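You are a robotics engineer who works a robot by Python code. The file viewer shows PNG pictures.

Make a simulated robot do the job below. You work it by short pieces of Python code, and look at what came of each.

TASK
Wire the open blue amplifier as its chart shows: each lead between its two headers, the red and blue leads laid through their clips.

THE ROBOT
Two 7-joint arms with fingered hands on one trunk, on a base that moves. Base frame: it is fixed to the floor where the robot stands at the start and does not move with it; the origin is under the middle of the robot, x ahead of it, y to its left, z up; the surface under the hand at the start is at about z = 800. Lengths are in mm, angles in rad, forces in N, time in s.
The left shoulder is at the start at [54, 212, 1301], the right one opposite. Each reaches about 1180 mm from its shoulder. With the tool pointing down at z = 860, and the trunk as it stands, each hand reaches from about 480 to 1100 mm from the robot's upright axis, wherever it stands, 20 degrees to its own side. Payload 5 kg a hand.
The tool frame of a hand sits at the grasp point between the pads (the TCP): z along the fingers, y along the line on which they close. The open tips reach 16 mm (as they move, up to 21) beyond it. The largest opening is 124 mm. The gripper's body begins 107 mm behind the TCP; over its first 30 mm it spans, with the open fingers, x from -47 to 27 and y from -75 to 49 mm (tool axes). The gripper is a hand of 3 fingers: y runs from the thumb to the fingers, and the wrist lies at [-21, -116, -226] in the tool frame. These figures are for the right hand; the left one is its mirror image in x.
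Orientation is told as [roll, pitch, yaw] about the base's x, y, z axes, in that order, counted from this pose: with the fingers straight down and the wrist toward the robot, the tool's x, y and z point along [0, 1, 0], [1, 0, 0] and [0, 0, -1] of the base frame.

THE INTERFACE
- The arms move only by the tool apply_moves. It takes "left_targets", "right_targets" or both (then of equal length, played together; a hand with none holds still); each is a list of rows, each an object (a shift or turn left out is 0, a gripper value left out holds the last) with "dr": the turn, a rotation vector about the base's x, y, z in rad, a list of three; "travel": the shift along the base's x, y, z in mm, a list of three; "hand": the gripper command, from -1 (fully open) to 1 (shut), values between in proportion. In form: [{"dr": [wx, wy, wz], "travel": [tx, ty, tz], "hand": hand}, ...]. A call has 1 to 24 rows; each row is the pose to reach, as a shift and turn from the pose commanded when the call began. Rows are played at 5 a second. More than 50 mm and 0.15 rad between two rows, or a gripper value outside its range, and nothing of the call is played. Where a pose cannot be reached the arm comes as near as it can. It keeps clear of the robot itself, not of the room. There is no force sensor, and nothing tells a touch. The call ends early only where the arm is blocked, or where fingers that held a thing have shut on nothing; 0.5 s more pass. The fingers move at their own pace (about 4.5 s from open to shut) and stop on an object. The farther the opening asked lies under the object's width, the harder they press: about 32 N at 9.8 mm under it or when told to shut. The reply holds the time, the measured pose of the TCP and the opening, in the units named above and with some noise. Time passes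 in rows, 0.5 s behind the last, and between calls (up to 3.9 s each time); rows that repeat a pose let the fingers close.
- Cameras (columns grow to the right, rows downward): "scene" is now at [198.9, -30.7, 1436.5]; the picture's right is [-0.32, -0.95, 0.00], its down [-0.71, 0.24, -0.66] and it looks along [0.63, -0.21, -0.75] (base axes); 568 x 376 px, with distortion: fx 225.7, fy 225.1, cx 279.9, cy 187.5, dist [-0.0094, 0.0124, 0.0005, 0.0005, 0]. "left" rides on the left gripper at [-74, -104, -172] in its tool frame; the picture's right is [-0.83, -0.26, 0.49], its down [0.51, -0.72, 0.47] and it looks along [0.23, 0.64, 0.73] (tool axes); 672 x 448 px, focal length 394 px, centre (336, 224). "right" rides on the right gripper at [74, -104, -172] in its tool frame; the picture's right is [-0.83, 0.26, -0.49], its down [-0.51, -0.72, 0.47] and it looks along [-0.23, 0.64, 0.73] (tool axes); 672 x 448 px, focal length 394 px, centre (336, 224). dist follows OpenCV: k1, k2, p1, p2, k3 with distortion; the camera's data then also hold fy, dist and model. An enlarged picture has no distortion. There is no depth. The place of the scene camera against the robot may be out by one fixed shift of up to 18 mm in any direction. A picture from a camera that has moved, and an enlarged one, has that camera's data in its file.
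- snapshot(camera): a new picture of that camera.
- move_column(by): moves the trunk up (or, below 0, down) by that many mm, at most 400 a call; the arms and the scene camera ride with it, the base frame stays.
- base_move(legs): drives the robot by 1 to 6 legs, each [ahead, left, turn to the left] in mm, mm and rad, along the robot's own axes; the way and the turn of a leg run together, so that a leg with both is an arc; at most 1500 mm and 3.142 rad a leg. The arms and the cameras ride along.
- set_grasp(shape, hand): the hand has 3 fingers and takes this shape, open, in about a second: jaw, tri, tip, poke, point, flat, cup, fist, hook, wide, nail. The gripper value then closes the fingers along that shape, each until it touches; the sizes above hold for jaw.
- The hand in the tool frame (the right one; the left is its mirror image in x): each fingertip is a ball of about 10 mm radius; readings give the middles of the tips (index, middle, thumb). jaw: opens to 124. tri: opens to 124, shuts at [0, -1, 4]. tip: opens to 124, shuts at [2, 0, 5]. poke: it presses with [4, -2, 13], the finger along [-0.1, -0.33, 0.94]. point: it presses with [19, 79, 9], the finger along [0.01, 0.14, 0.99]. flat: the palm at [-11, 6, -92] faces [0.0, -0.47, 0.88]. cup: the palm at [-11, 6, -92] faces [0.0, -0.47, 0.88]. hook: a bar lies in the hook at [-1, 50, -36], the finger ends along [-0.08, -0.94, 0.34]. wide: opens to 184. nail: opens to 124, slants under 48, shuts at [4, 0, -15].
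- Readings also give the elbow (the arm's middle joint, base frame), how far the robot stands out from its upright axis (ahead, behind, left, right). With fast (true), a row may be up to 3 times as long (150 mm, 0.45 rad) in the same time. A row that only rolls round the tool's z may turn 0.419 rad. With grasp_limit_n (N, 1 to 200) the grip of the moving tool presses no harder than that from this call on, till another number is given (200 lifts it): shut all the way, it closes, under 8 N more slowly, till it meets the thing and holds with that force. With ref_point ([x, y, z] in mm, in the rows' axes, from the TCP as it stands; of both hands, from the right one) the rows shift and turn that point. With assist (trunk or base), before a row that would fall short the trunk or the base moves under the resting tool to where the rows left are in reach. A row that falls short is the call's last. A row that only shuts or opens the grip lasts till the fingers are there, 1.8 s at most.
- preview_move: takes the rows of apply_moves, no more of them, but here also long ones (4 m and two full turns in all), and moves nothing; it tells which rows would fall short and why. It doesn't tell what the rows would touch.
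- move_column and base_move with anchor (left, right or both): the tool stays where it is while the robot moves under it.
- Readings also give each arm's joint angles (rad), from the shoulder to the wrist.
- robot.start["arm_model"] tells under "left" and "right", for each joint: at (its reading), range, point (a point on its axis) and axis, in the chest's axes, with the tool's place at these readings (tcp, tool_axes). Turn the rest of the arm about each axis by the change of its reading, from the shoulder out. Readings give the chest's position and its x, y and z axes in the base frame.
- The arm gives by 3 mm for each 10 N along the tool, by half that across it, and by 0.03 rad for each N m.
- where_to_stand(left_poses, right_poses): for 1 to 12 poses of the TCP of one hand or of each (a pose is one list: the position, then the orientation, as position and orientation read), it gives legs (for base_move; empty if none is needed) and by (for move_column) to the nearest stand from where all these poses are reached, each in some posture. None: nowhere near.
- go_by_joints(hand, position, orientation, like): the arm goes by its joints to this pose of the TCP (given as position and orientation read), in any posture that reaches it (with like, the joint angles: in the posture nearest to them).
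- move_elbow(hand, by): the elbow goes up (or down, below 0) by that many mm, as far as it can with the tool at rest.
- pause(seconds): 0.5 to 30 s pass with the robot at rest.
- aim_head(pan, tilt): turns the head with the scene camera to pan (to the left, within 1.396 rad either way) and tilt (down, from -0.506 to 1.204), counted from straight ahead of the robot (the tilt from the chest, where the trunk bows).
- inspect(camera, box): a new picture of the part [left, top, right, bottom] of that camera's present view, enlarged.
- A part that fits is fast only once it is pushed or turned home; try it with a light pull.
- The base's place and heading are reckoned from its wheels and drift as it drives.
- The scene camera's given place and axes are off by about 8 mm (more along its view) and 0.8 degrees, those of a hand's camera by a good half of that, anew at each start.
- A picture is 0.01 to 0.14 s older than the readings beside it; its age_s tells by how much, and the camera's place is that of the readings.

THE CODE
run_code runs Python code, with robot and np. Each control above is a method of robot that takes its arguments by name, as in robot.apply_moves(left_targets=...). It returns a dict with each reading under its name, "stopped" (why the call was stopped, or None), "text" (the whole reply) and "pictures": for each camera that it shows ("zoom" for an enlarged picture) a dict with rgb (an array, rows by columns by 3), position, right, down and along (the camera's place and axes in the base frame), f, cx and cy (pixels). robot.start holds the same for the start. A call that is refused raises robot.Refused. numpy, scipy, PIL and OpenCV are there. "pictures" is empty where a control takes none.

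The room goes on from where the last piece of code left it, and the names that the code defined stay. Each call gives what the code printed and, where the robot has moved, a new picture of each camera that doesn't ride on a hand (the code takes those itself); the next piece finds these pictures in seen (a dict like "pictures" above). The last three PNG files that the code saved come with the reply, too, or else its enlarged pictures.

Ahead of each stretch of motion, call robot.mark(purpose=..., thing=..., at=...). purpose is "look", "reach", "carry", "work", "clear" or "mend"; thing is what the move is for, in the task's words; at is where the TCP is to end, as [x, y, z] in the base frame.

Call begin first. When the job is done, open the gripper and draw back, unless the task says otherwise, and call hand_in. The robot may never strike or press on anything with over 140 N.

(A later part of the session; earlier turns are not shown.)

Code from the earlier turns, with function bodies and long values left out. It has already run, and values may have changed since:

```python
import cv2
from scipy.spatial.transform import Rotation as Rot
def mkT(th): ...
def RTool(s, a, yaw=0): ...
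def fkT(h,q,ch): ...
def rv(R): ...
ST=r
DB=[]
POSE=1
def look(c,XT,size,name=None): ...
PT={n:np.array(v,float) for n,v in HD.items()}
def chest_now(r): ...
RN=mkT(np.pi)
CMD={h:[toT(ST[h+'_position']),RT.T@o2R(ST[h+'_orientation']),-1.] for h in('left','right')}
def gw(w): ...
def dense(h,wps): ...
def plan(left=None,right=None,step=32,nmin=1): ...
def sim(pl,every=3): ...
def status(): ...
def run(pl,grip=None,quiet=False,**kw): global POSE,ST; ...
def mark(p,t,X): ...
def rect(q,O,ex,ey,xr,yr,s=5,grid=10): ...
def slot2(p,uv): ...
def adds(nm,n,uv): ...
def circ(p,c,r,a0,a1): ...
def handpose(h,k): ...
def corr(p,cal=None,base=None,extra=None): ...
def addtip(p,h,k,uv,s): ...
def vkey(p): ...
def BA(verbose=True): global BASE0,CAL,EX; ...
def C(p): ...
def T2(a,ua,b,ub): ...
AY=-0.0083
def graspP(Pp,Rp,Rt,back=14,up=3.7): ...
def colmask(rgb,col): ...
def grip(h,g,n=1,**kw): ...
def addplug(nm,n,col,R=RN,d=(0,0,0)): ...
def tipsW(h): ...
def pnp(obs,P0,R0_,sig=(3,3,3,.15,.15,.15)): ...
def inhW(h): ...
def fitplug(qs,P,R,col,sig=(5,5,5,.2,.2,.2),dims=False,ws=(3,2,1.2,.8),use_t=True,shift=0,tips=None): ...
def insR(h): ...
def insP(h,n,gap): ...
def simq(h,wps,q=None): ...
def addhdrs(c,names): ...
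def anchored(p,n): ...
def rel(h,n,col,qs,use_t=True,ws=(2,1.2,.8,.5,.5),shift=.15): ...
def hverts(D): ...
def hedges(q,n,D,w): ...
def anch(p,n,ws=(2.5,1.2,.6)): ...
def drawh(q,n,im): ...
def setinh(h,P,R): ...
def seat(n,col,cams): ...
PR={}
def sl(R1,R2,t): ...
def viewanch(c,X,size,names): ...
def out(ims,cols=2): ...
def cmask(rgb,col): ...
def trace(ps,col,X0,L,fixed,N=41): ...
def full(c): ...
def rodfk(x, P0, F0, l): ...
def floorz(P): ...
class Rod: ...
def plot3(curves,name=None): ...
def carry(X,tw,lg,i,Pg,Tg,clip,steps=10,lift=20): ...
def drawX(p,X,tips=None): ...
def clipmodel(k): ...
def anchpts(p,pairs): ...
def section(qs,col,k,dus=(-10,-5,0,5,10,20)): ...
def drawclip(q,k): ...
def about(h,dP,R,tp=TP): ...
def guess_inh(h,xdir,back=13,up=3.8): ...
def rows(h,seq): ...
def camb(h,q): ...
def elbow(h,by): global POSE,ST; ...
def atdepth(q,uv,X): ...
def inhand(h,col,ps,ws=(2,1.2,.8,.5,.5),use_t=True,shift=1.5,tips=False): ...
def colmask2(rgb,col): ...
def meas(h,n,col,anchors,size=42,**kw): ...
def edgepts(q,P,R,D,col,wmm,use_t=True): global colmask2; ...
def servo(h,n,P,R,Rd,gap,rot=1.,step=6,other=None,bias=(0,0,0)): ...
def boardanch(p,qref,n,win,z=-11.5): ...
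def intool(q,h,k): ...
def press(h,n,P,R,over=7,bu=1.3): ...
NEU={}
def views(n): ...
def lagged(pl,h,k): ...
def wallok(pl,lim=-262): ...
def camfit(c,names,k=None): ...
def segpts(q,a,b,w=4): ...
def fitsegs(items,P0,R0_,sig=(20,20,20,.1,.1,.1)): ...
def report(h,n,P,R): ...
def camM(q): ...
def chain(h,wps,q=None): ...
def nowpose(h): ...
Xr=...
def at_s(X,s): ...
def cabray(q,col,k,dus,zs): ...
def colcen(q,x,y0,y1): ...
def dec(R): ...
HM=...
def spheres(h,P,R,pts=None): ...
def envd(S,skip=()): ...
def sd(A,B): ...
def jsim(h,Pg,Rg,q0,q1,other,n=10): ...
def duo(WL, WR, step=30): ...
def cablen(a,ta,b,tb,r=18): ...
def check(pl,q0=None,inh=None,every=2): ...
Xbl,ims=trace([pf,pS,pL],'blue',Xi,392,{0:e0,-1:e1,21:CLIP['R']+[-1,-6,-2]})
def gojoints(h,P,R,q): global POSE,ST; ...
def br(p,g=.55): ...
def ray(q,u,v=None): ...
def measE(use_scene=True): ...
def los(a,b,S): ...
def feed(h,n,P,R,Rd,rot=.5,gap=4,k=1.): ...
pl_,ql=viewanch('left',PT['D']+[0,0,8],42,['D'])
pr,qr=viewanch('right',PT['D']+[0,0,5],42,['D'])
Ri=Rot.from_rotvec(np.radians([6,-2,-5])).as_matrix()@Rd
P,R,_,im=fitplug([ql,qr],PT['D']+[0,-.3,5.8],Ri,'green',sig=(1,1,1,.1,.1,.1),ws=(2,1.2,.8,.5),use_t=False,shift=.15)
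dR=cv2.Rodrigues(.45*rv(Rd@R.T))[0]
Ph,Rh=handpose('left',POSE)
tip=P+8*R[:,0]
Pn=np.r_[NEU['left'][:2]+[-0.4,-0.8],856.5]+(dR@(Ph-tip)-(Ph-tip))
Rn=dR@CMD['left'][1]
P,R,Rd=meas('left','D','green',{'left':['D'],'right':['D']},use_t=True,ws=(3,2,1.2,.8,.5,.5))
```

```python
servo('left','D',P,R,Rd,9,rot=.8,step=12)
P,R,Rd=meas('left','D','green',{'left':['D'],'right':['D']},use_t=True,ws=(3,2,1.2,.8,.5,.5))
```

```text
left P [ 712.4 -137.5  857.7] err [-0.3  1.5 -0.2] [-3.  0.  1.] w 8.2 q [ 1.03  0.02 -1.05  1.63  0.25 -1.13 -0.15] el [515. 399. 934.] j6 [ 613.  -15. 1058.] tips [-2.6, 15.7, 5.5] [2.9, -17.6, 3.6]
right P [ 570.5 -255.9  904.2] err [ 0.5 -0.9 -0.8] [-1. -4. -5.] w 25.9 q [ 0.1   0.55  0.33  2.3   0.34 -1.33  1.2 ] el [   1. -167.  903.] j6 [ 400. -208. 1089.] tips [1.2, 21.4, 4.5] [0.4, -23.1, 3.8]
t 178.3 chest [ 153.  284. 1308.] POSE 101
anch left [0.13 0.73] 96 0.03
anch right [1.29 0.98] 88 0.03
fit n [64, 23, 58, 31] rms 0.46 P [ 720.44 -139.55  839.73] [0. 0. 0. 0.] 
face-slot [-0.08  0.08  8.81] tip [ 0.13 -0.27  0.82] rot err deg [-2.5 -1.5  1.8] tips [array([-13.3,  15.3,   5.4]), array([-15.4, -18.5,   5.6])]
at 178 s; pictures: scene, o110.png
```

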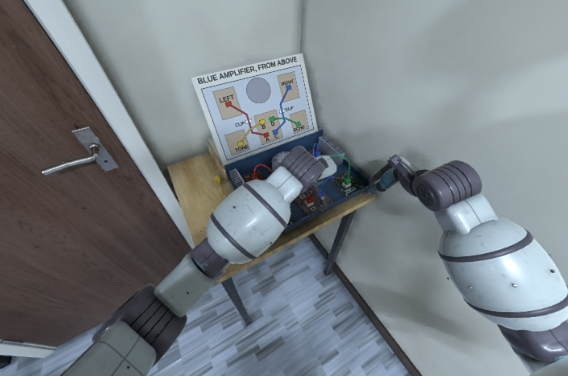

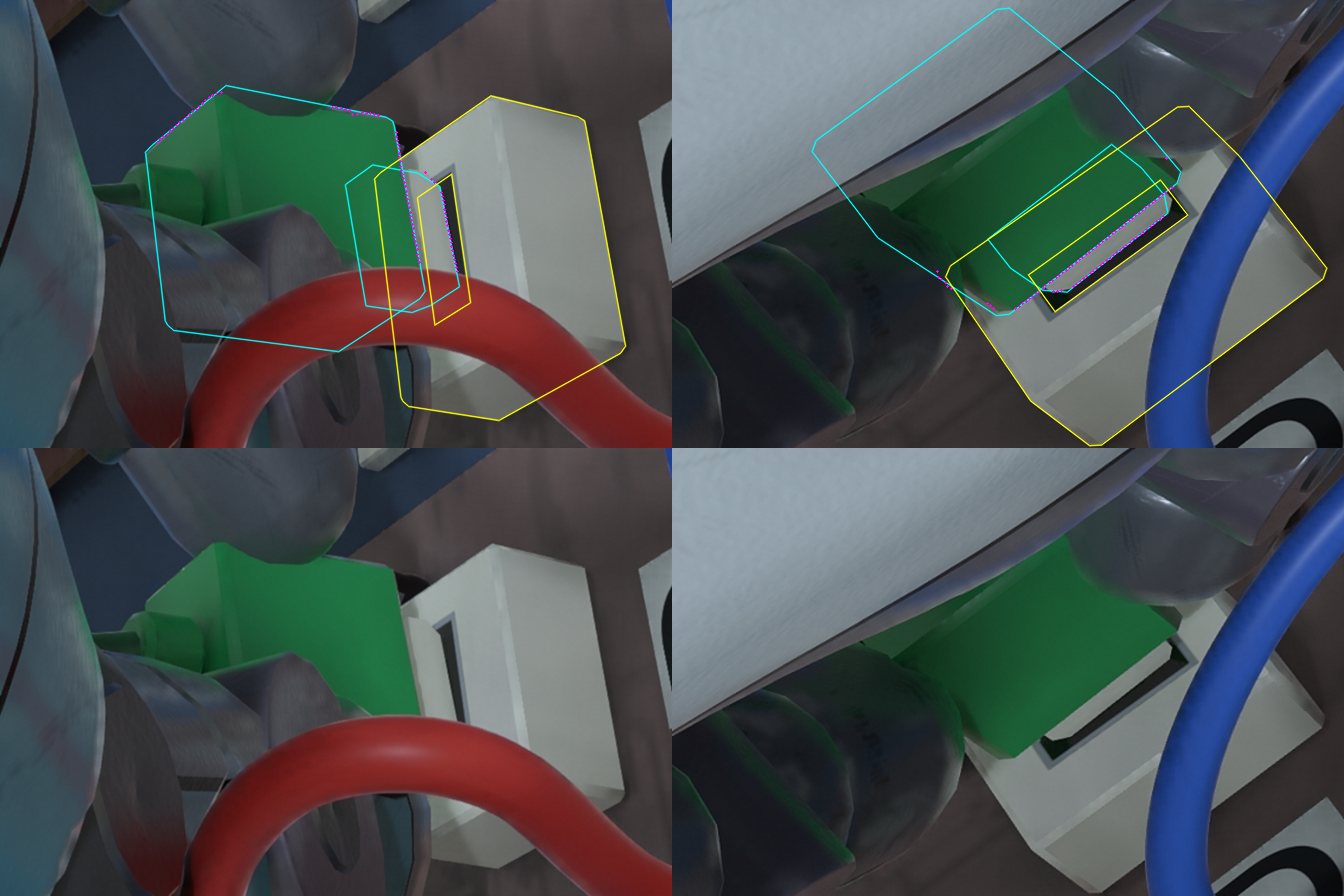

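```python
def feed(h,n,P,R,Rd,rot=.5,gap=4,k=1.,bias=(0,0)):
    Ph,Rh=handpose(h,POSE);setinh(h,P,R);dR=cv2.Rodrigues(rot*rv(Rd@R.T))[0];tip=P+8*R[:,0];e=tip-PT[n]
    d=(PT[n]+[e[0]*(1-k)+bias[0],e[1]*(1-k)+bias[1],0]+dR@(Ph-tip))-Ph;NEU[h]=CMD[h][0]+d-[0,0,8];Rn=dR@CMD[h][1]
    z0=CMD[h][0][2]-NEU[h][2]
    return run({h:[(NEU[h]+[0,0,z],Rn) for z in([z0-1.5] if z0>10.5 else[])+[8.4,6.8,5,gap]]})
mark('work','green lead',insP('left','D',0))
feed('left','D',P,R,Rd,gap=3,bias=(-.1,-.1))
P,R,Rd=meas('left','D','green',{'left':['D'],'right':['D']},use_t=False)
```

```text
left P [ 712.9 -140.5  854.5] err [-0.  -1.3  2.3] [-3. -3.  2.] w 8.1 q [ 1.04  0.01 -1.05  1.61  0.27 -1.14 -0.17] el [518. 395. 938.] j6 [ 616.  -19. 1058.] tips [-2.8, 16.1, 5.6] [2.3, -15.4, 4.2]
right P [ 570.1 -255.7  904.3] err [ 0.1 -0.7 -0.7] [-1. -4. -5.] w 25.9 q [ 0.1   0.55  0.33  2.3   0.34 -1.33  1.2 ] el [   1. -165.  902.] j6 [ 399. -208. 1090.] tips [1.2, 21.4, 4.5] [0.4, -23.1, 3.8]
t 179.5 chest [ 152.  284. 1308.] POSE 102
anch left [-0.45 -0.25] 85 0.03
anch right [1.34 0.86] 75 0.02
fit n [65, 0, 53, 0] rms 0.48 P [ 720.8  -140.13  836.36] [ 0.2 -0.1 -0.2 -0.2] 
face-slot [ 0.29 -0.49  5.43] tip [ 0.74 -0.18 -2.55] rot err deg [ 2.2 -3.3  2.1] tips [array([-14.2,  16.1,   5.5]), array([-13.8, -15.8,   4.9])]
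at 179 s; pictures: scene, o111.png
```

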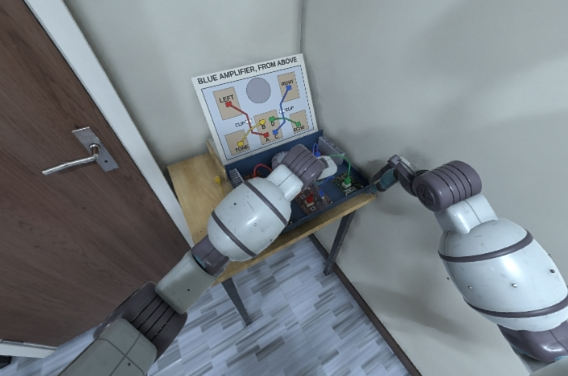

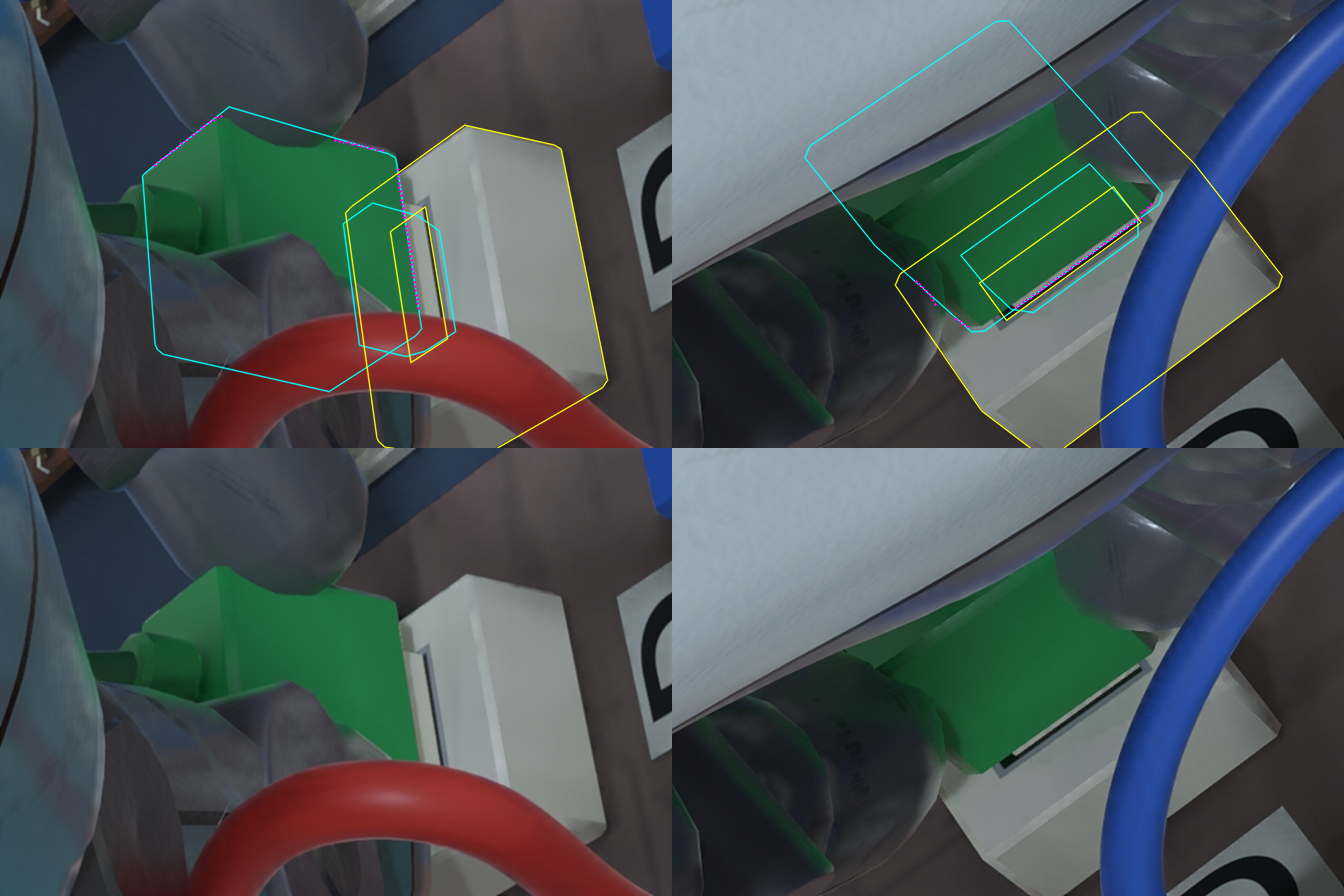

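```python
NEU['left']=NEU['left']+[-0.5,0.1,0]
run({'left':[(NEU['left']+[0,0,z],CMD['left'][1]) for z in(3,1,-1.5)]})
P,R,Rd=meas('left','D','green',{'left':['D'],'right':['D']},use_t=False)
```

```text
left P [ 711.3 -140.   852.7] err [-1.1 -0.8  5. ] [-3. -3.  2.] w 9.3 q [ 1.04  0.01 -1.06  1.61  0.27 -1.14 -0.17] el [517. 397. 936.] j6 [ 615.  -19. 1054.] tips [-2.2, 15.7, 4.4] [4.1, -16.0, 3.2]
right P [ 569.2 -255.2  905.2] err [-0.8 -0.2  0.2] [-1. -4. -5.] w 25.9 q [ 0.1   0.55  0.33  2.3   0.34 -1.33  1.2 ] el [   1. -165.  902.] j6 [ 399. -208. 1089.] tips [1.2, 21.4, 4.5] [0.4, -23.1, 3.8]
t 180.5 chest [ 152.  283. 1307.] POSE 103
anch left [-0.26 -0.19] 78 0.02
anch right [1.31 0.74] 73 0.03
fit n [64, 0, 58, 0] rms 0.59 P [ 720.98 -140.37  834.82] [ 0.1 -0.1 -0.1 -0.1] 
face-slot [ 0.47 -0.73  3.89] tip [ 0.88 -0.3  -4.09] rot err deg [ 3.1 -2.9 -1.4] tips [array([-15.4,  14.9,   6.3]), array([-14.9, -17.4,   6.6])]
at 180 s; pictures: scene, o112.png
```

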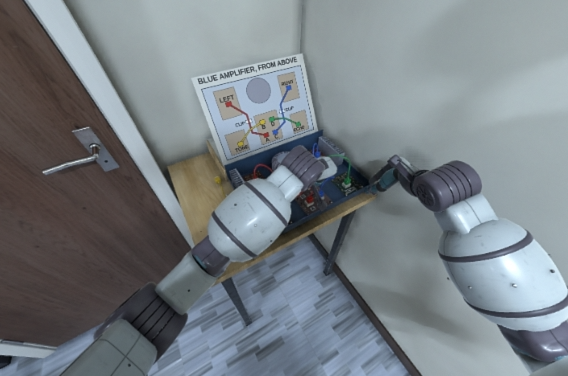

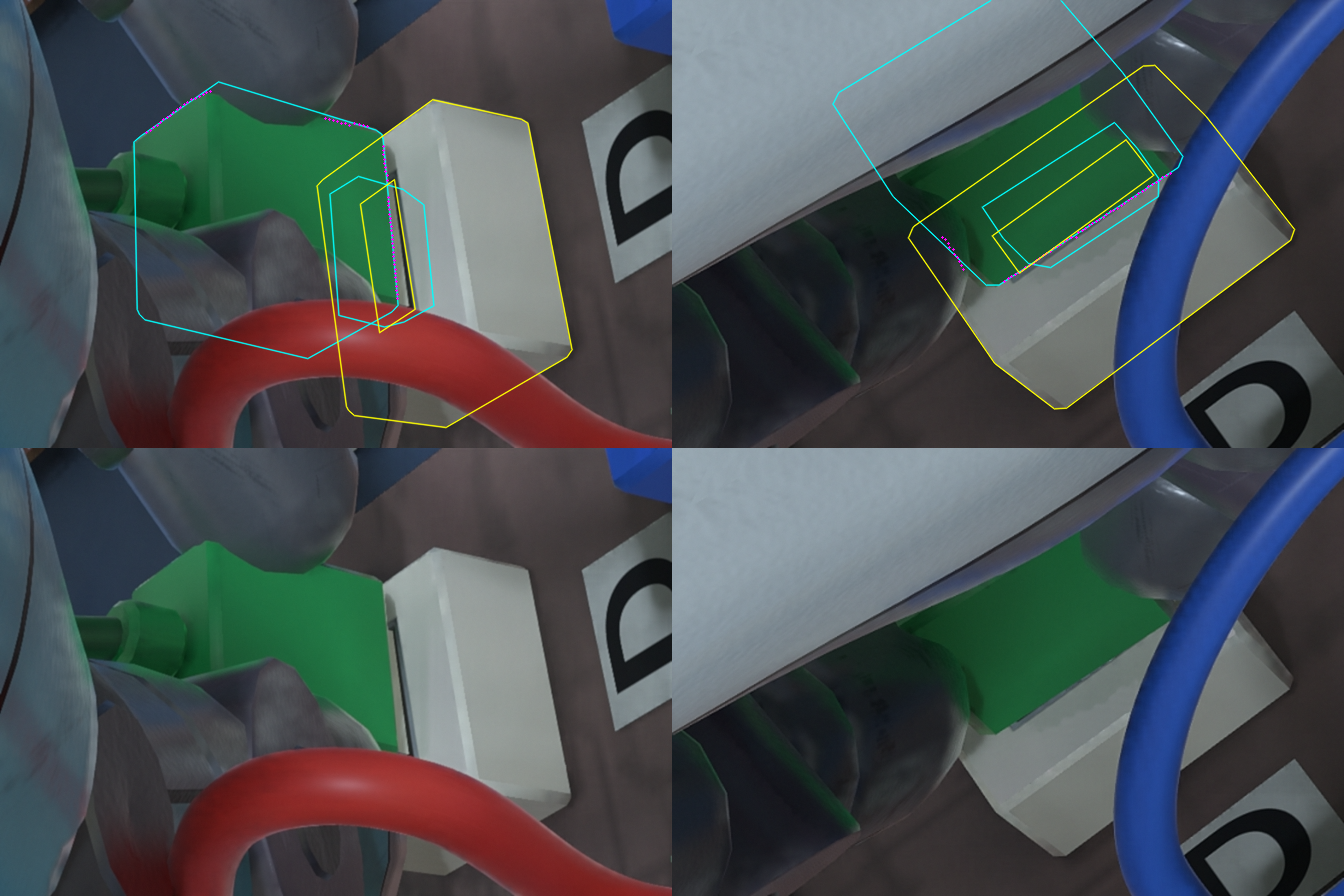

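```python
run(plan(left=[(NEU['left']+[1.9,0.4,-7.5],None)],step=3))
P,R,Rd=meas('left','D','green',{'left':['D'],'right':['D']},use_t=False)
```

```text
left P [ 712.1 -139.2  847.7] err [-2.2 -0.4  6. ] [-3. -3.  2.] w 9.4 q [ 1.04  0.01 -1.06  1.6   0.27 -1.13 -0.17] el [515. 397. 933.] j6 [ 615.  -20. 1050.] tips [-2.3, 15.1, 5.3] [4.1, -16.0, 3.2]
right P [ 569.  -255.   905.7] err [-1.   0.   0.7] [-2. -6. -5.] w 25.9 q [ 0.1   0.55  0.33  2.3   0.34 -1.33  1.2 ] el [   1. -165.  902.] j6 [ 399. -208. 1089.] tips [1.2, 21.4, 4.5] [0.4, -23.1, 3.8]
t 181.3 chest [ 152.  284. 1307.] POSE 104
anch left [0.24 0.91] 70 0.02
anch right [0.75 0.12] 53 0.08
fit n [57, 0, 49, 0] rms 0.74 P [ 719.53 -139.84  830.42] [ 0.4 -0.2 -0.3 -0.3] 
face-slot [-0.98 -0.2  -0.5 ] tip [-2.11  0.42 -8.4 ] rot err deg [4.5 8.1 0.7] tips [array([-13. ,  13.7,   7. ]), array([-12.7, -18.2,   6.5])]
at 181 s; pictures: scene, o113.png
```

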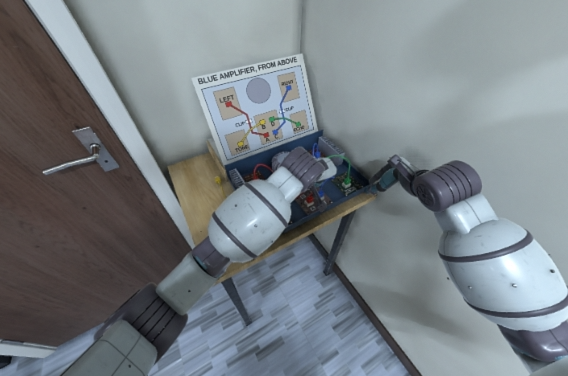

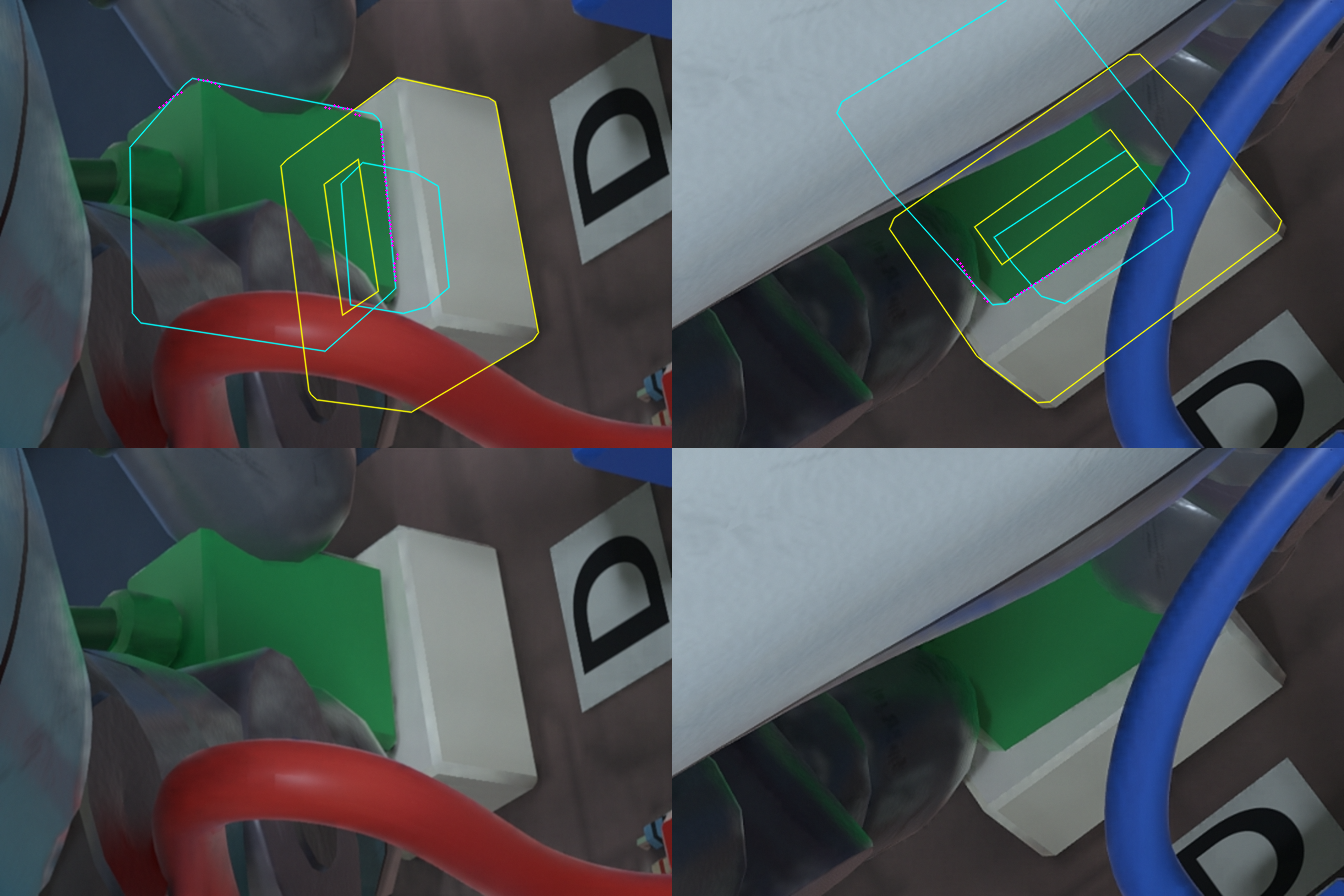

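```python
def seat2(n,col,cams,r0=(0,0,0)):
    x=np.array([0,0,-1.]);y=mkT(AY)@[0,1,0];Rd=np.stack([x,y,np.cross(x,y)],1);ps=[look(c,PT[n]+[0,0,6],46) for c in cams];qs=[anch(p,n) for p in ps]
    P,R,_,im=fitplug(qs,PT[n],Rot.from_rotvec(np.radians(r0)).as_matrix()@Rd,col,sig=(.05,.05,2,.03,.03,.03),ws=(2,1.2,.8,.5),use_t=False,shift=.1)
    print('SEAT',n,(P-PT[n]).round(2),np.degrees(rv(R@Rd.T)).round(1));return [drawh(q,n,i) for q,i in zip(qs,im)]+ps
out(seat2('D','green',['left'],(3,-1,0)))
```

```text
anch left [0.24 0.9 ] 70 0.03
fit n [66, 0] rms 0.42 P [ 720.52 -139.63  831.4 ] [ 0. -0.] 
SEAT D [0.   0.01 0.48] [ 3.3 -3.1 -0.6]
at 181 s; pictures: o114.png
```

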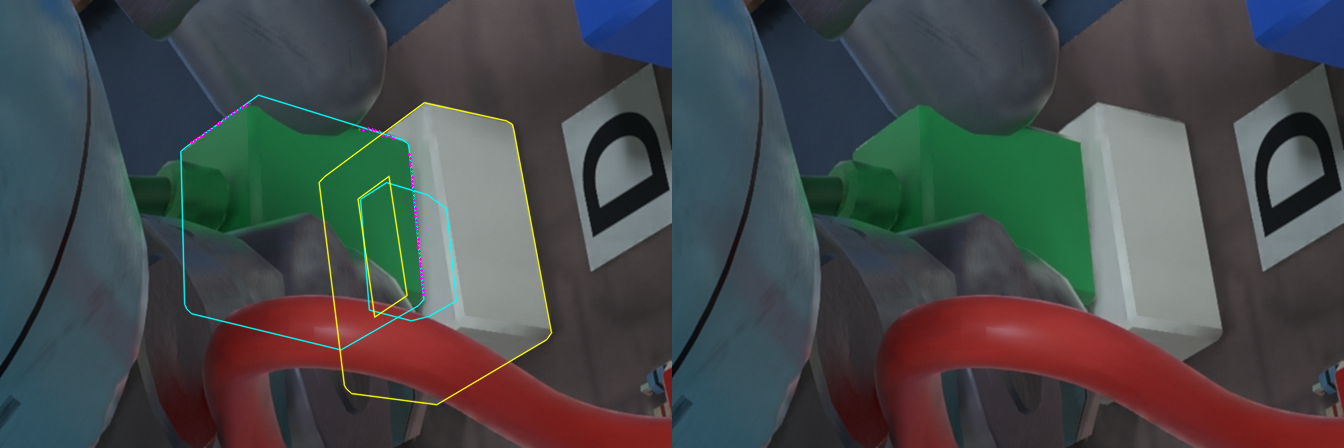

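```python
dR=Rot.from_rotvec(np.radians([-2.5,2.5,0])).as_matrix();NEU['left']=NEU['left']+[1.2,1.2,0]
run(plan(left=[(CMD['left'][0]+[2.2,1.8,-1],dR@CMD['left'][1])],step=8))
out(seat2('D','green',['left'],(1,-1,0)))
```

```text
left P [ 711.2 -139.1  847.8] err [-5.3 -2.1  7.1] [-3. -1. -2.] w 9.7 q [ 1.03  0.02 -1.03  1.6   0.32 -1.1  -0.18] el [512. 404. 933.] j6 [ 628.   -9. 1050.] tips [-3.2, 15.2, 5.2] [4.1, -16.0, 3.2]
right P [ 569.3 -255.5  905.9] err [-0.7 -0.5  0.9] [-2. -6. -5.] w 25.9 q [ 0.1   0.55  0.33  2.3   0.34 -1.33  1.2 ] el [   1. -165.  902.] j6 [ 400. -207. 1090.] tips [1.2, 21.4, 4.5] [0.4, -23.1, 3.8]
t 182.3 chest [ 152.  284. 1308.] POSE 105
anch left [ 1.09 -0.7 ] 73 0.03
fit n [65, 0] rms 0.49 P [ 720.53 -139.62  831.18] [ 0.  -0.1] 
SEAT D [0.01 0.02 0.25] [-0.2 -1.7 -1.5]
at 182 s; pictures: scene, o115.png
```

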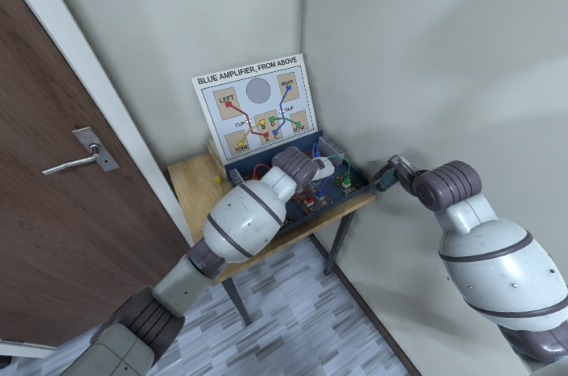

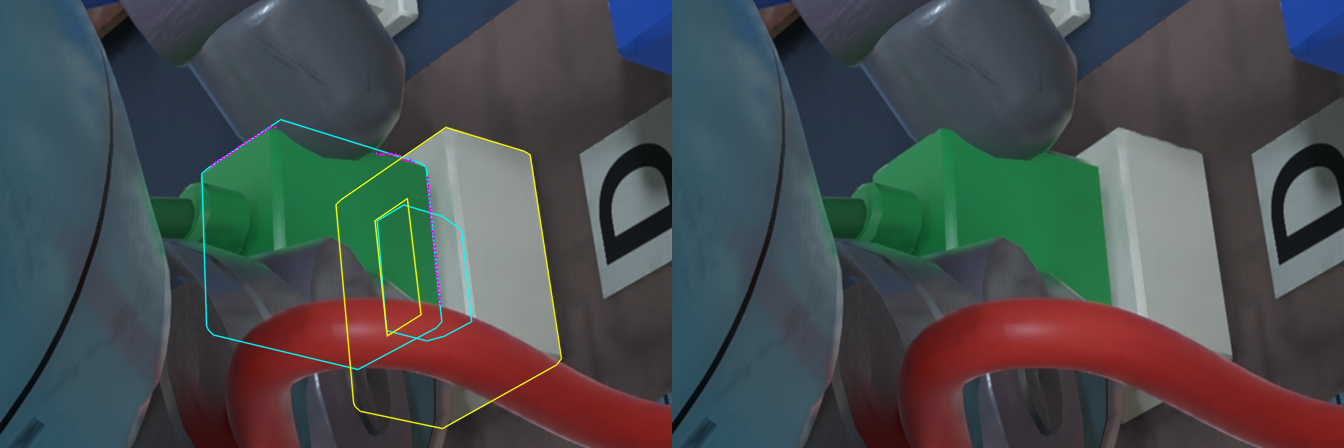

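```python
NEU['left']=np.array([712.8,-139,848.8])
run(plan(left=[(NEU['left']+[0,0,1],None)],step=4.5))
out(seat2('D','green',['left'],(0,-1,0)))
```

```text
left P [ 712.5 -139.   849.4] err [-0.3 -0.  -0.4] [ 3.  1. -0.] w 8.8 q [ 1.04  0.02 -1.04  1.61  0.32 -1.11 -0.16] el [516. 405. 936.] j6 [ 628.  -11. 1052.] tips [-3.7, 15.7, 6.7] [3.1, -15.9, 4.4]
right P [ 571.1 -254.9  906.8] err [1.1 0.1 1.8] [ 0. -5. -3.] w 25.9 q [ 0.1   0.55  0.33  2.3   0.34 -1.33  1.2 ] el [   1. -165.  902.] j6 [ 401. -209. 1089.] tips [1.2, 21.4, 4.5] [0.4, -23.1, 3.8]
t 183.4 chest [ 155.  283. 1308.] POSE 106
anch left [ 0.44 -0.6 ] 73 0.03
fit n [64, 0] rms 0.49 P [ 720.52 -139.63  831.43] [ 0. -0.] 
SEAT D [0.01 0.01 0.5 ] [-0.7  0.2 -1.9]
at 183 s; pictures: scene, o116.png
```

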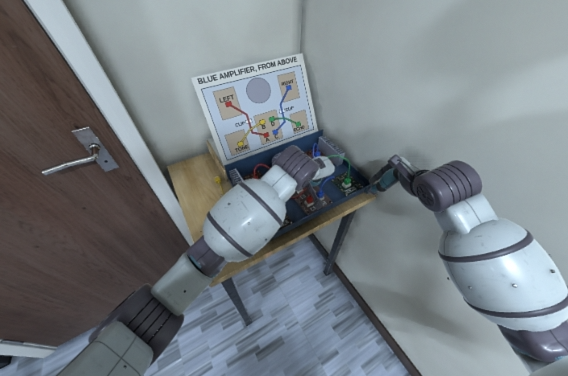

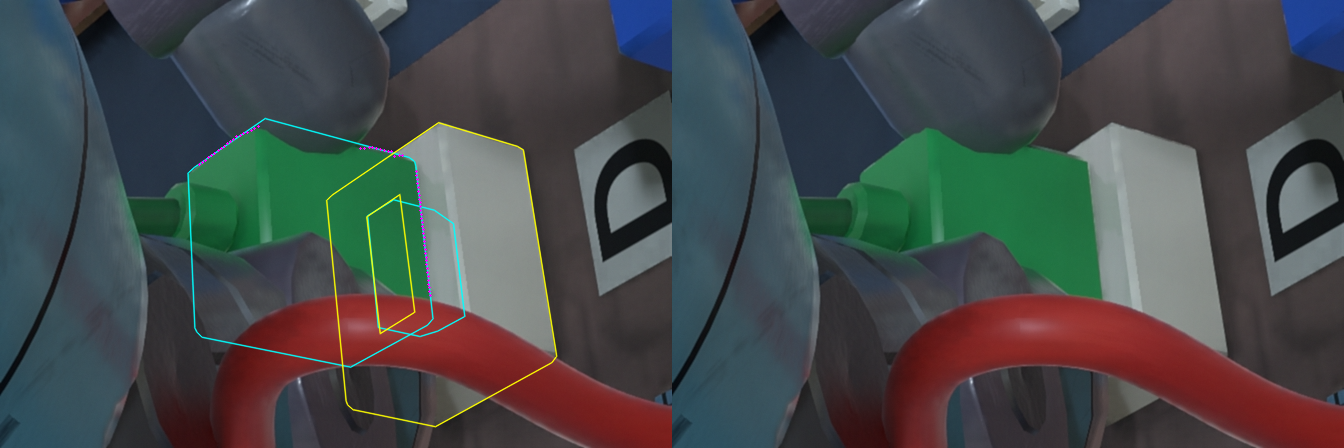

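```python
mark('clear','green lead',NEU['left']+[0,0,110])
run(plan(left=[(NEU['left']+[0.5,0,-1.8],None)],nmin=4),grip={'left':gw(22)})
out(seat2('D','green',['left','right'],(0,0,0)))
out([full('left'),full('right'),look('scene',np.array([790,135,807]),330)])
```

```text
left P [ 714.3 -139.5  847.1] err [ 1.  -0.5  0.1] [4. 4. 1.] w 20.4 q [ 1.04  0.02 -1.04  1.6   0.32 -1.1  -0.16] el [514. 399. 937.] j6 [ 629.  -11. 1049.] tips [-1.4, 20.7, 5.3] [-1.0, -22.3, 3.6]
right P [ 570.7 -254.7  906.4] err [0.7 0.3 1.4] [-1. -3. -4.] w 25.9 q [ 0.1   0.55  0.33  2.3   0.34 -1.33  1.2 ] el [   1. -165.  902.] j6 [ 401. -208. 1089.] tips [1.2, 21.4, 4.5] [0.4, -23.1, 3.8]
t 185.2 chest [ 155.  283. 1308.] POSE 107
anch left [-0.01  0.47] 65 0.03
anch right [-0.17  0.95] 92 0.01
fit n [98, 0, 118, 0] rms 0.77 P [ 720.5  -139.54  831.05] [ 0.   0.   0.2 -0.2] 
SEAT D [-0.01  0.09  0.12] [0.8 2.6 3.7]
at 185 s; pictures: scene, o117.png, o118.png
```

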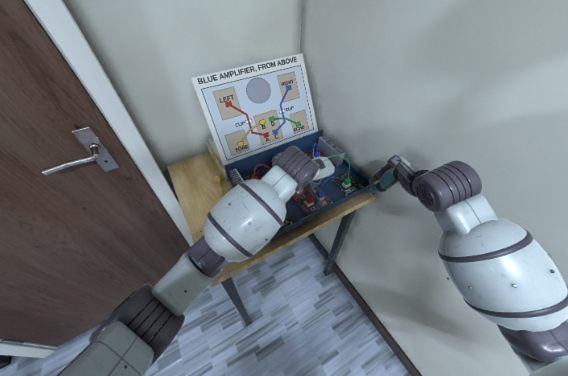

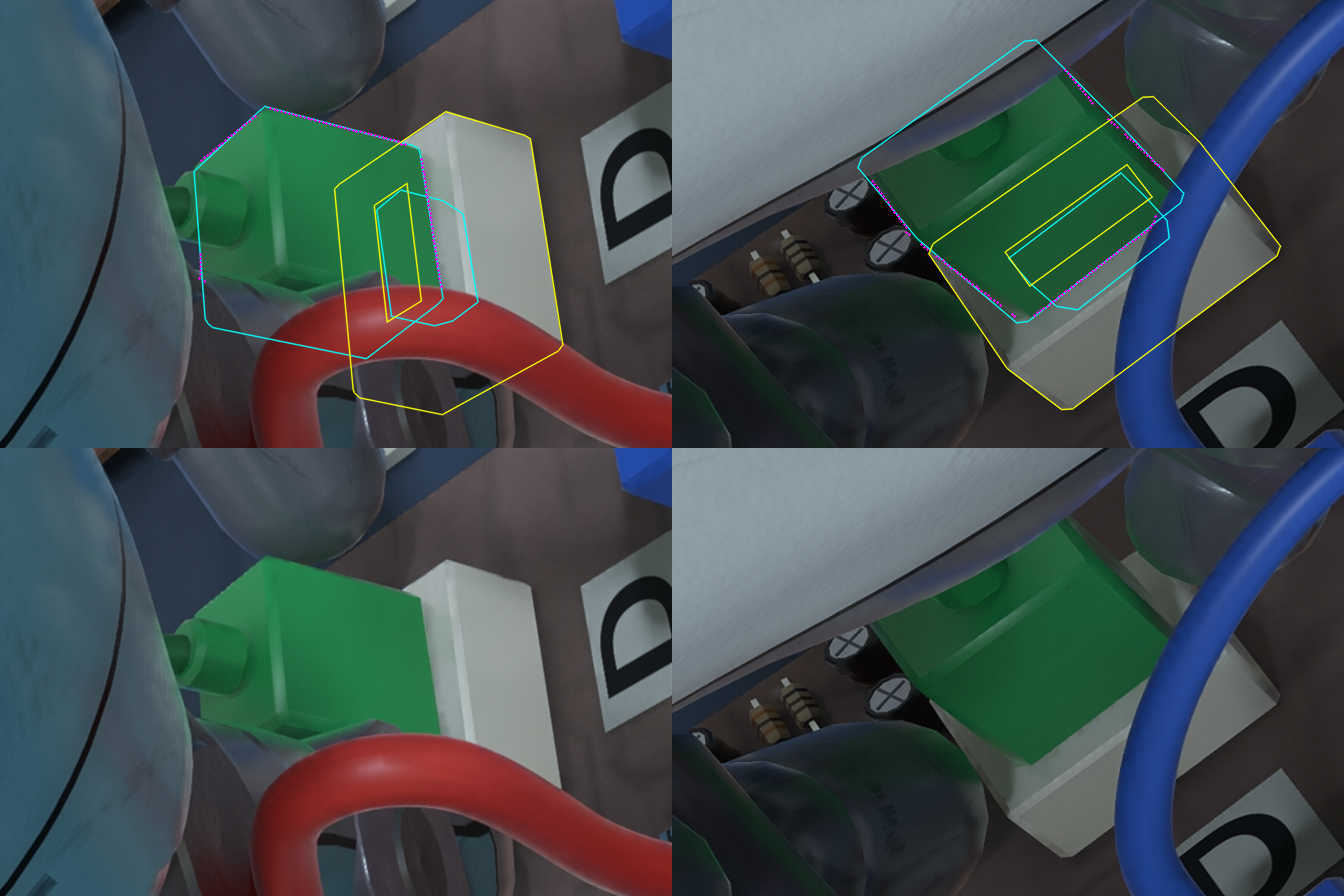

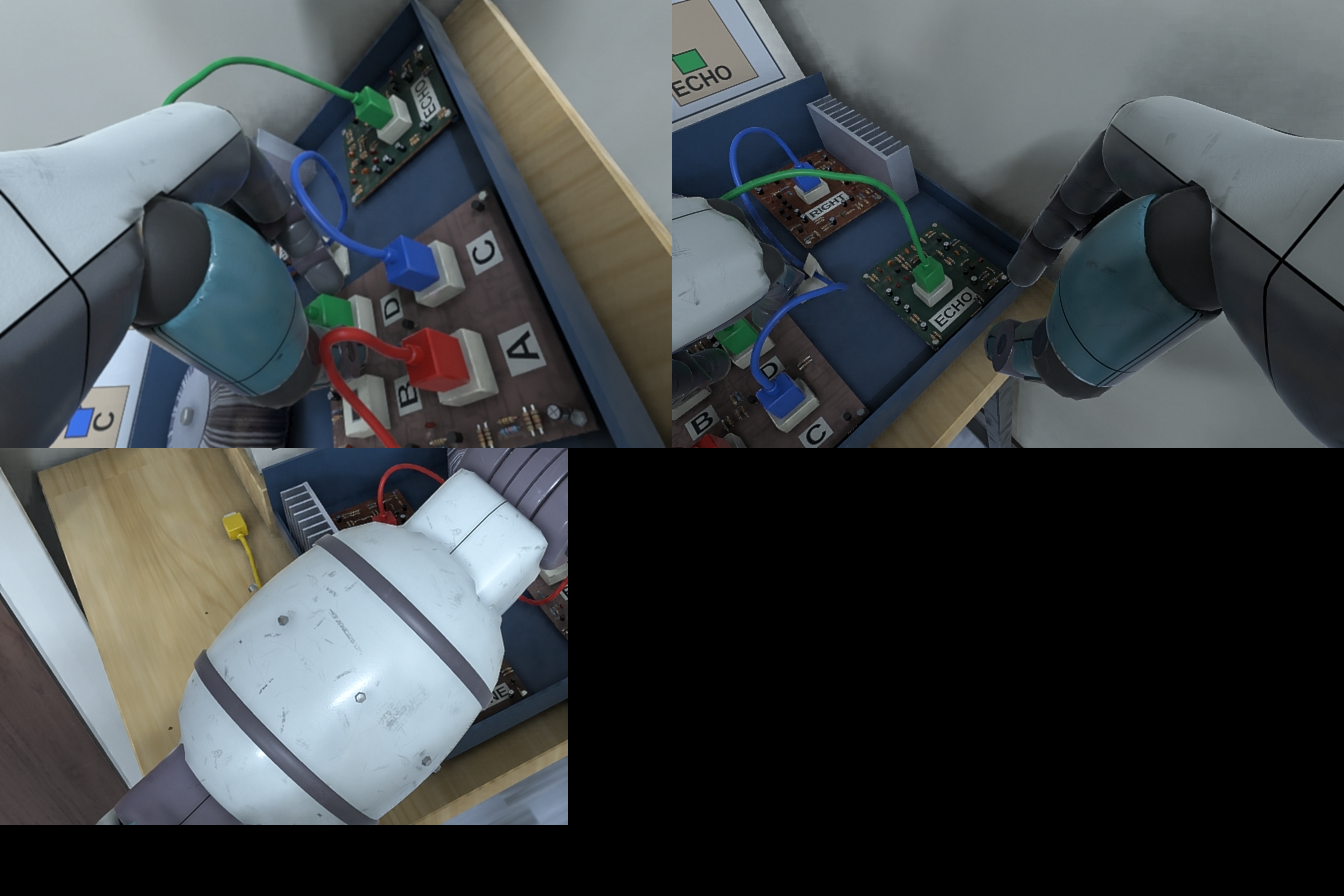

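```python
z73=[z for z in DB if z['pose']==73 and z['cam']=='scene'][0];q=C(z73);Ph,Rh=handpose('left',73)
def onplane(q,uv,O,n):d=ray(q,uv);return q['position']+d*((O-q['position'])@n)/(d@n)
for nm,uv,x in(('DIP',(441,17),-12),('DIPout',(487,5),-12),('nail',(463,100),-2),('nail2',(452,124),-2),('ballin',(364,95),-2),('ballout',(457,60),-2),('IP',(50,140),-12)):
    print(nm,((onplane(q,uv,Ph+x*Rh[:,0],Rh[:,0])-Ph)@Rh).round(1))
z81=[z for z in DB if z['pose']==81 and z['cam']=='scene'][1];q=C(z81);Ph,Rh=handpose('left',81)
for nm,uv,x in(('DIP',(393,229),-12),('PIP',(387,147),-14),('PIPout',(414,140),-14),('MCP',(336,15),-14),('midPIP',(368,168),6),('midDIP',(275,172),6)):
    print(nm,((onplane(q,uv,Ph+x*Rh[:,0],Rh[:,0])-Ph)@Rh).round(1))
zs=[z for z in DB if z['pose']==65 and z['cam']=='left'][0]
im=rect(C(zs),[0,0,800],[0,1,0],[1,0,0],(80,160),(610,720),5,10);im2=rect(C(zs),[0,0,832],[0,1,0],[1,0,0],(80,160),(610,720),5,10)
out([im,im2])
```

```text
DIP [-12.   36.1  -9.2]
DIPout [-12.   45.2  -7.4]
nail [-2.  34.2 14.4]
nail2 [-2.  30.3 18.3]
ballin [-2.  16.8  4.1]
ballout [-2.  36.2  5.6]
IP [-12.  -39.5 -19.3]
DIP [-12.   28.3 -11.3]
PIP [-14.   38.8 -41.3]
PIPout [-14.   49.3 -39.3]
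MCP [-14.   41.8 -97.4]
midPIP [  6.   29.9 -37.5]
midDIP [  6.   -3.1 -51.8]
at 185 s; pictures: o119.png
```

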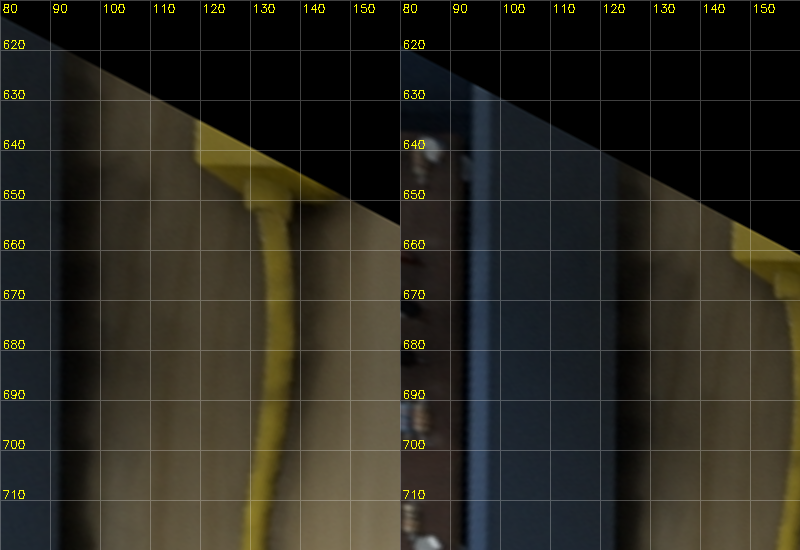

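```python
HM[0]=[(3,17,4,10),(5,28.5,-11,10.5),(6,39,-41,11.5),(6,41,-97,14)];HM[1]=[(-16,40,-97,14),(-19,30,-38,11.5),(-16,-3,-50,10.5),(-13,-3,-70,10)]
ti=np.array([-1.8,25.8,6.3]);Ry=RTool(-1,-46,20);Iy=np.array([643.,117,812.2]);Py=Iy-Ry@ti;print(Py)
Pl,Rl=CMD['left'][:2]
pl=plan(left=[(Pl+[-8,0,15],Rl),(Pl+[-55,2,112],Rl),((640,-70,985),RTool(-1,15,5)),((635,90,940),RTool(-1,-25,15)),(Py+[0,2,34],Ry)])
check(pl,every=3);print([min(sd(spheres('left',P,R),np.c_[X,np.full(len(X),2)]) for P,R in pl['left'][4:]) for X in(Xr,Xbl)])
print('B back-tilt')
for t in(-35,-40,-45):
    Rq=RTool(-1,t,0);Pq=PT['B']+[5,0,14]-Rq@[0,0,4];q=chain('left',[((700,0,950),RTool(-1,0,0)),(Pq,Rq)]);pts=fkT('left',q,chest_now(ST))[2];S=spheres('left',Pq,Rq,pts);print(t,envd(S[45:]),[sd(S,np.c_[X,np.full(41,2)]) for X in(Xr,Xbl)])
print('far pick')
for yw in(0,30,55):
    Rq=RTool(-1,52,yw);Pq=np.array([795,182,813.]);q=chain('left',[((680,100,950),RTool(-1,42,0)),(Pq,Rq)]);pts=fkT('left',q,chest_now(ST))[2];S=spheres('left',Pq,Rq,pts);print(yw,envd(S,skip=(4,)))
```

```text
[639.609 143.222 815.282]
0   l[ 707 -139  859] m0.43 el[517 402 936] env(10, 0) r[ 570 -255  905] m0.22 el[   1 -166  904] env(13, 5) gap 107 cable 228
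3   l[ 663 -138  950] m0.39 el[530 384 951] env(101, 0) r[ 570 -255  905] m0.22 el[   1 -166  904] env(13, 5) gap 71 cable 198
6   l[639 -59 985] m0.44 el[546 416 959] env(138, 0) r[ 570 -255  905] m0.22 el[   1 -166  904] env(13, 5) gap 91 cable 258
9   l[636  23 970] m0.38 el[518 475 927] env(123, 0) r[ 570 -255  905] m0.22 el[   1 -166  904] env(13, 5) gap 171 cable 330
12   l[635  92 939] m0.36 el[477 524 899] env(92, 0) r[ 570 -255  905] m0.22 el[   1 -166  904] env(13, 5) gap 256 cable 395
15   l[639 140 863] m0.41 el[423 555 873] env(27, 0) r[ 570 -255  905] m0.22 el[   1 -166  904] env(13, 5) gap 340 cable 451
16   l[640 145 849] m0.42 el[416 557 870] env(22, 0) r[ 570 -255  905] m0.22 el[   1 -166  904] env(13, 5) gap 348 cable 459
[51, 55]
B back-tilt
True [ 1.23 -0.09 -0.74  0.94  1.33 -1.48 -0.51] [[570.0, 341.0, 1010.0], [678.0, 245.0, 992.0], [875.0, 20.0, 1021.0], [850.0, -13.0, 985.0]] cam [ 766.    8. 1032.]
-35 (36, 6) [6, 44]
True [ 1.25 -0.12 -0.72  0.84  1.38 -1.52 -0.52] [[573.0, 329.0, 1020.0], [683.0, 237.0, 994.0], [890.0, 20.0, 1007.0], [862.0, -13.0, 973.0]] cam [ 782.    8. 1027.]
-40 (29, 6) [6, 42]
True [ 1.27 -0.14 -0.7   0.73  1.42 -1.55 -0.55] [[576.0, 316.0, 1032.0], [688.0, 229.0, 997.0], [903.0, 20.0, 992.0], [872.0, -13.0, 961.0]] cam [ 798.    8. 1022.]
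-45 (18, 9) [7, 41]
far pick
True [ 0.86  0.67 -1.03  1.99  0.11 -0.76 -0.36] [[472.0, 711.0, 963.0], [539.0, 583.0, 947.0], [630.0, 298.0, 969.0], [665.0, 265.0, 942.0]] cam [614. 286. 861.]
0 (32, 1)
True [ 0.83  0.46 -1.03  1.94 -0.3  -1.26  0.01] [[465.0, 620.0, 912.0], [522.0, 486.0, 911.0], [595.0, 200.0, 969.0], [641.0, 189.0, 942.0]] cam [586. 182. 861.]
30 (0, 1)
True [ 0.88  0.27 -1.05  1.79 -0.47 -1.63  0.22] [[477.0, 532.0, 900.0], [532.0, 397.0, 902.0], [606.0, 114.0, 969.0], [653.0, 123.0, 942.0]] cam [606.  93. 861.]
55 (-14, 1)
at 185 s; pictures: none, as the robot has not moved
```

```python
mark('reach','yellow lead',Py)
run(pl,grip={'left':(gw(33),4)},grasp_limit_n=20)
pg=look('left',PT['P_yn']+[15,-15,10],90);ps=look('scene',PT['P_yn']+[15,-15,10],110)
P,R,_,im=fitplug([C(pg),C(ps)],PT['P_yn'],PR['P_yn'],'yellow',sig=(5,5,.01,.001,.001,.2),shift=[0.5,1.5]);print(np.degrees(rv(R@RN.T)))
out(im+[look('scene',np.array([740,-120,860]),300),full('right')])
```

```text
left P [640.9 145.8 849.4] err [1.3 0.6 0.1] [-3.  1.  1.] w 30.3 q [ 0.76  0.39 -0.53  1.72  1.44 -1.44 -0.09] el [445. 609. 896.] j6 [767. 314. 990.] tips [-1.3, 25.1, 4.8] [-0.3, -27.4, 4.3]
right P [ 570.8 -254.8  906.5] err [0.8 0.2 1.5] [-1. -3. -4.] w 25.9 q [ 0.1   0.55  0.33  2.3   0.34 -1.33  1.2 ] el [   1. -165.  902.] j6 [ 401. -209. 1089.] tips [1.2, 21.4, 4.5] [0.4, -23.1, 3.8]
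t 189.1 chest [ 155.  283. 1308.] POSE 108
fit n [16, 19, 88, 87] rms 0.45 P [628.81 138.03 807.  ] [0.  0.1 0.4 0.3] 
[ 0.095  0.012 -1.882]
at 189 s; pictures: scene, o120.png
```

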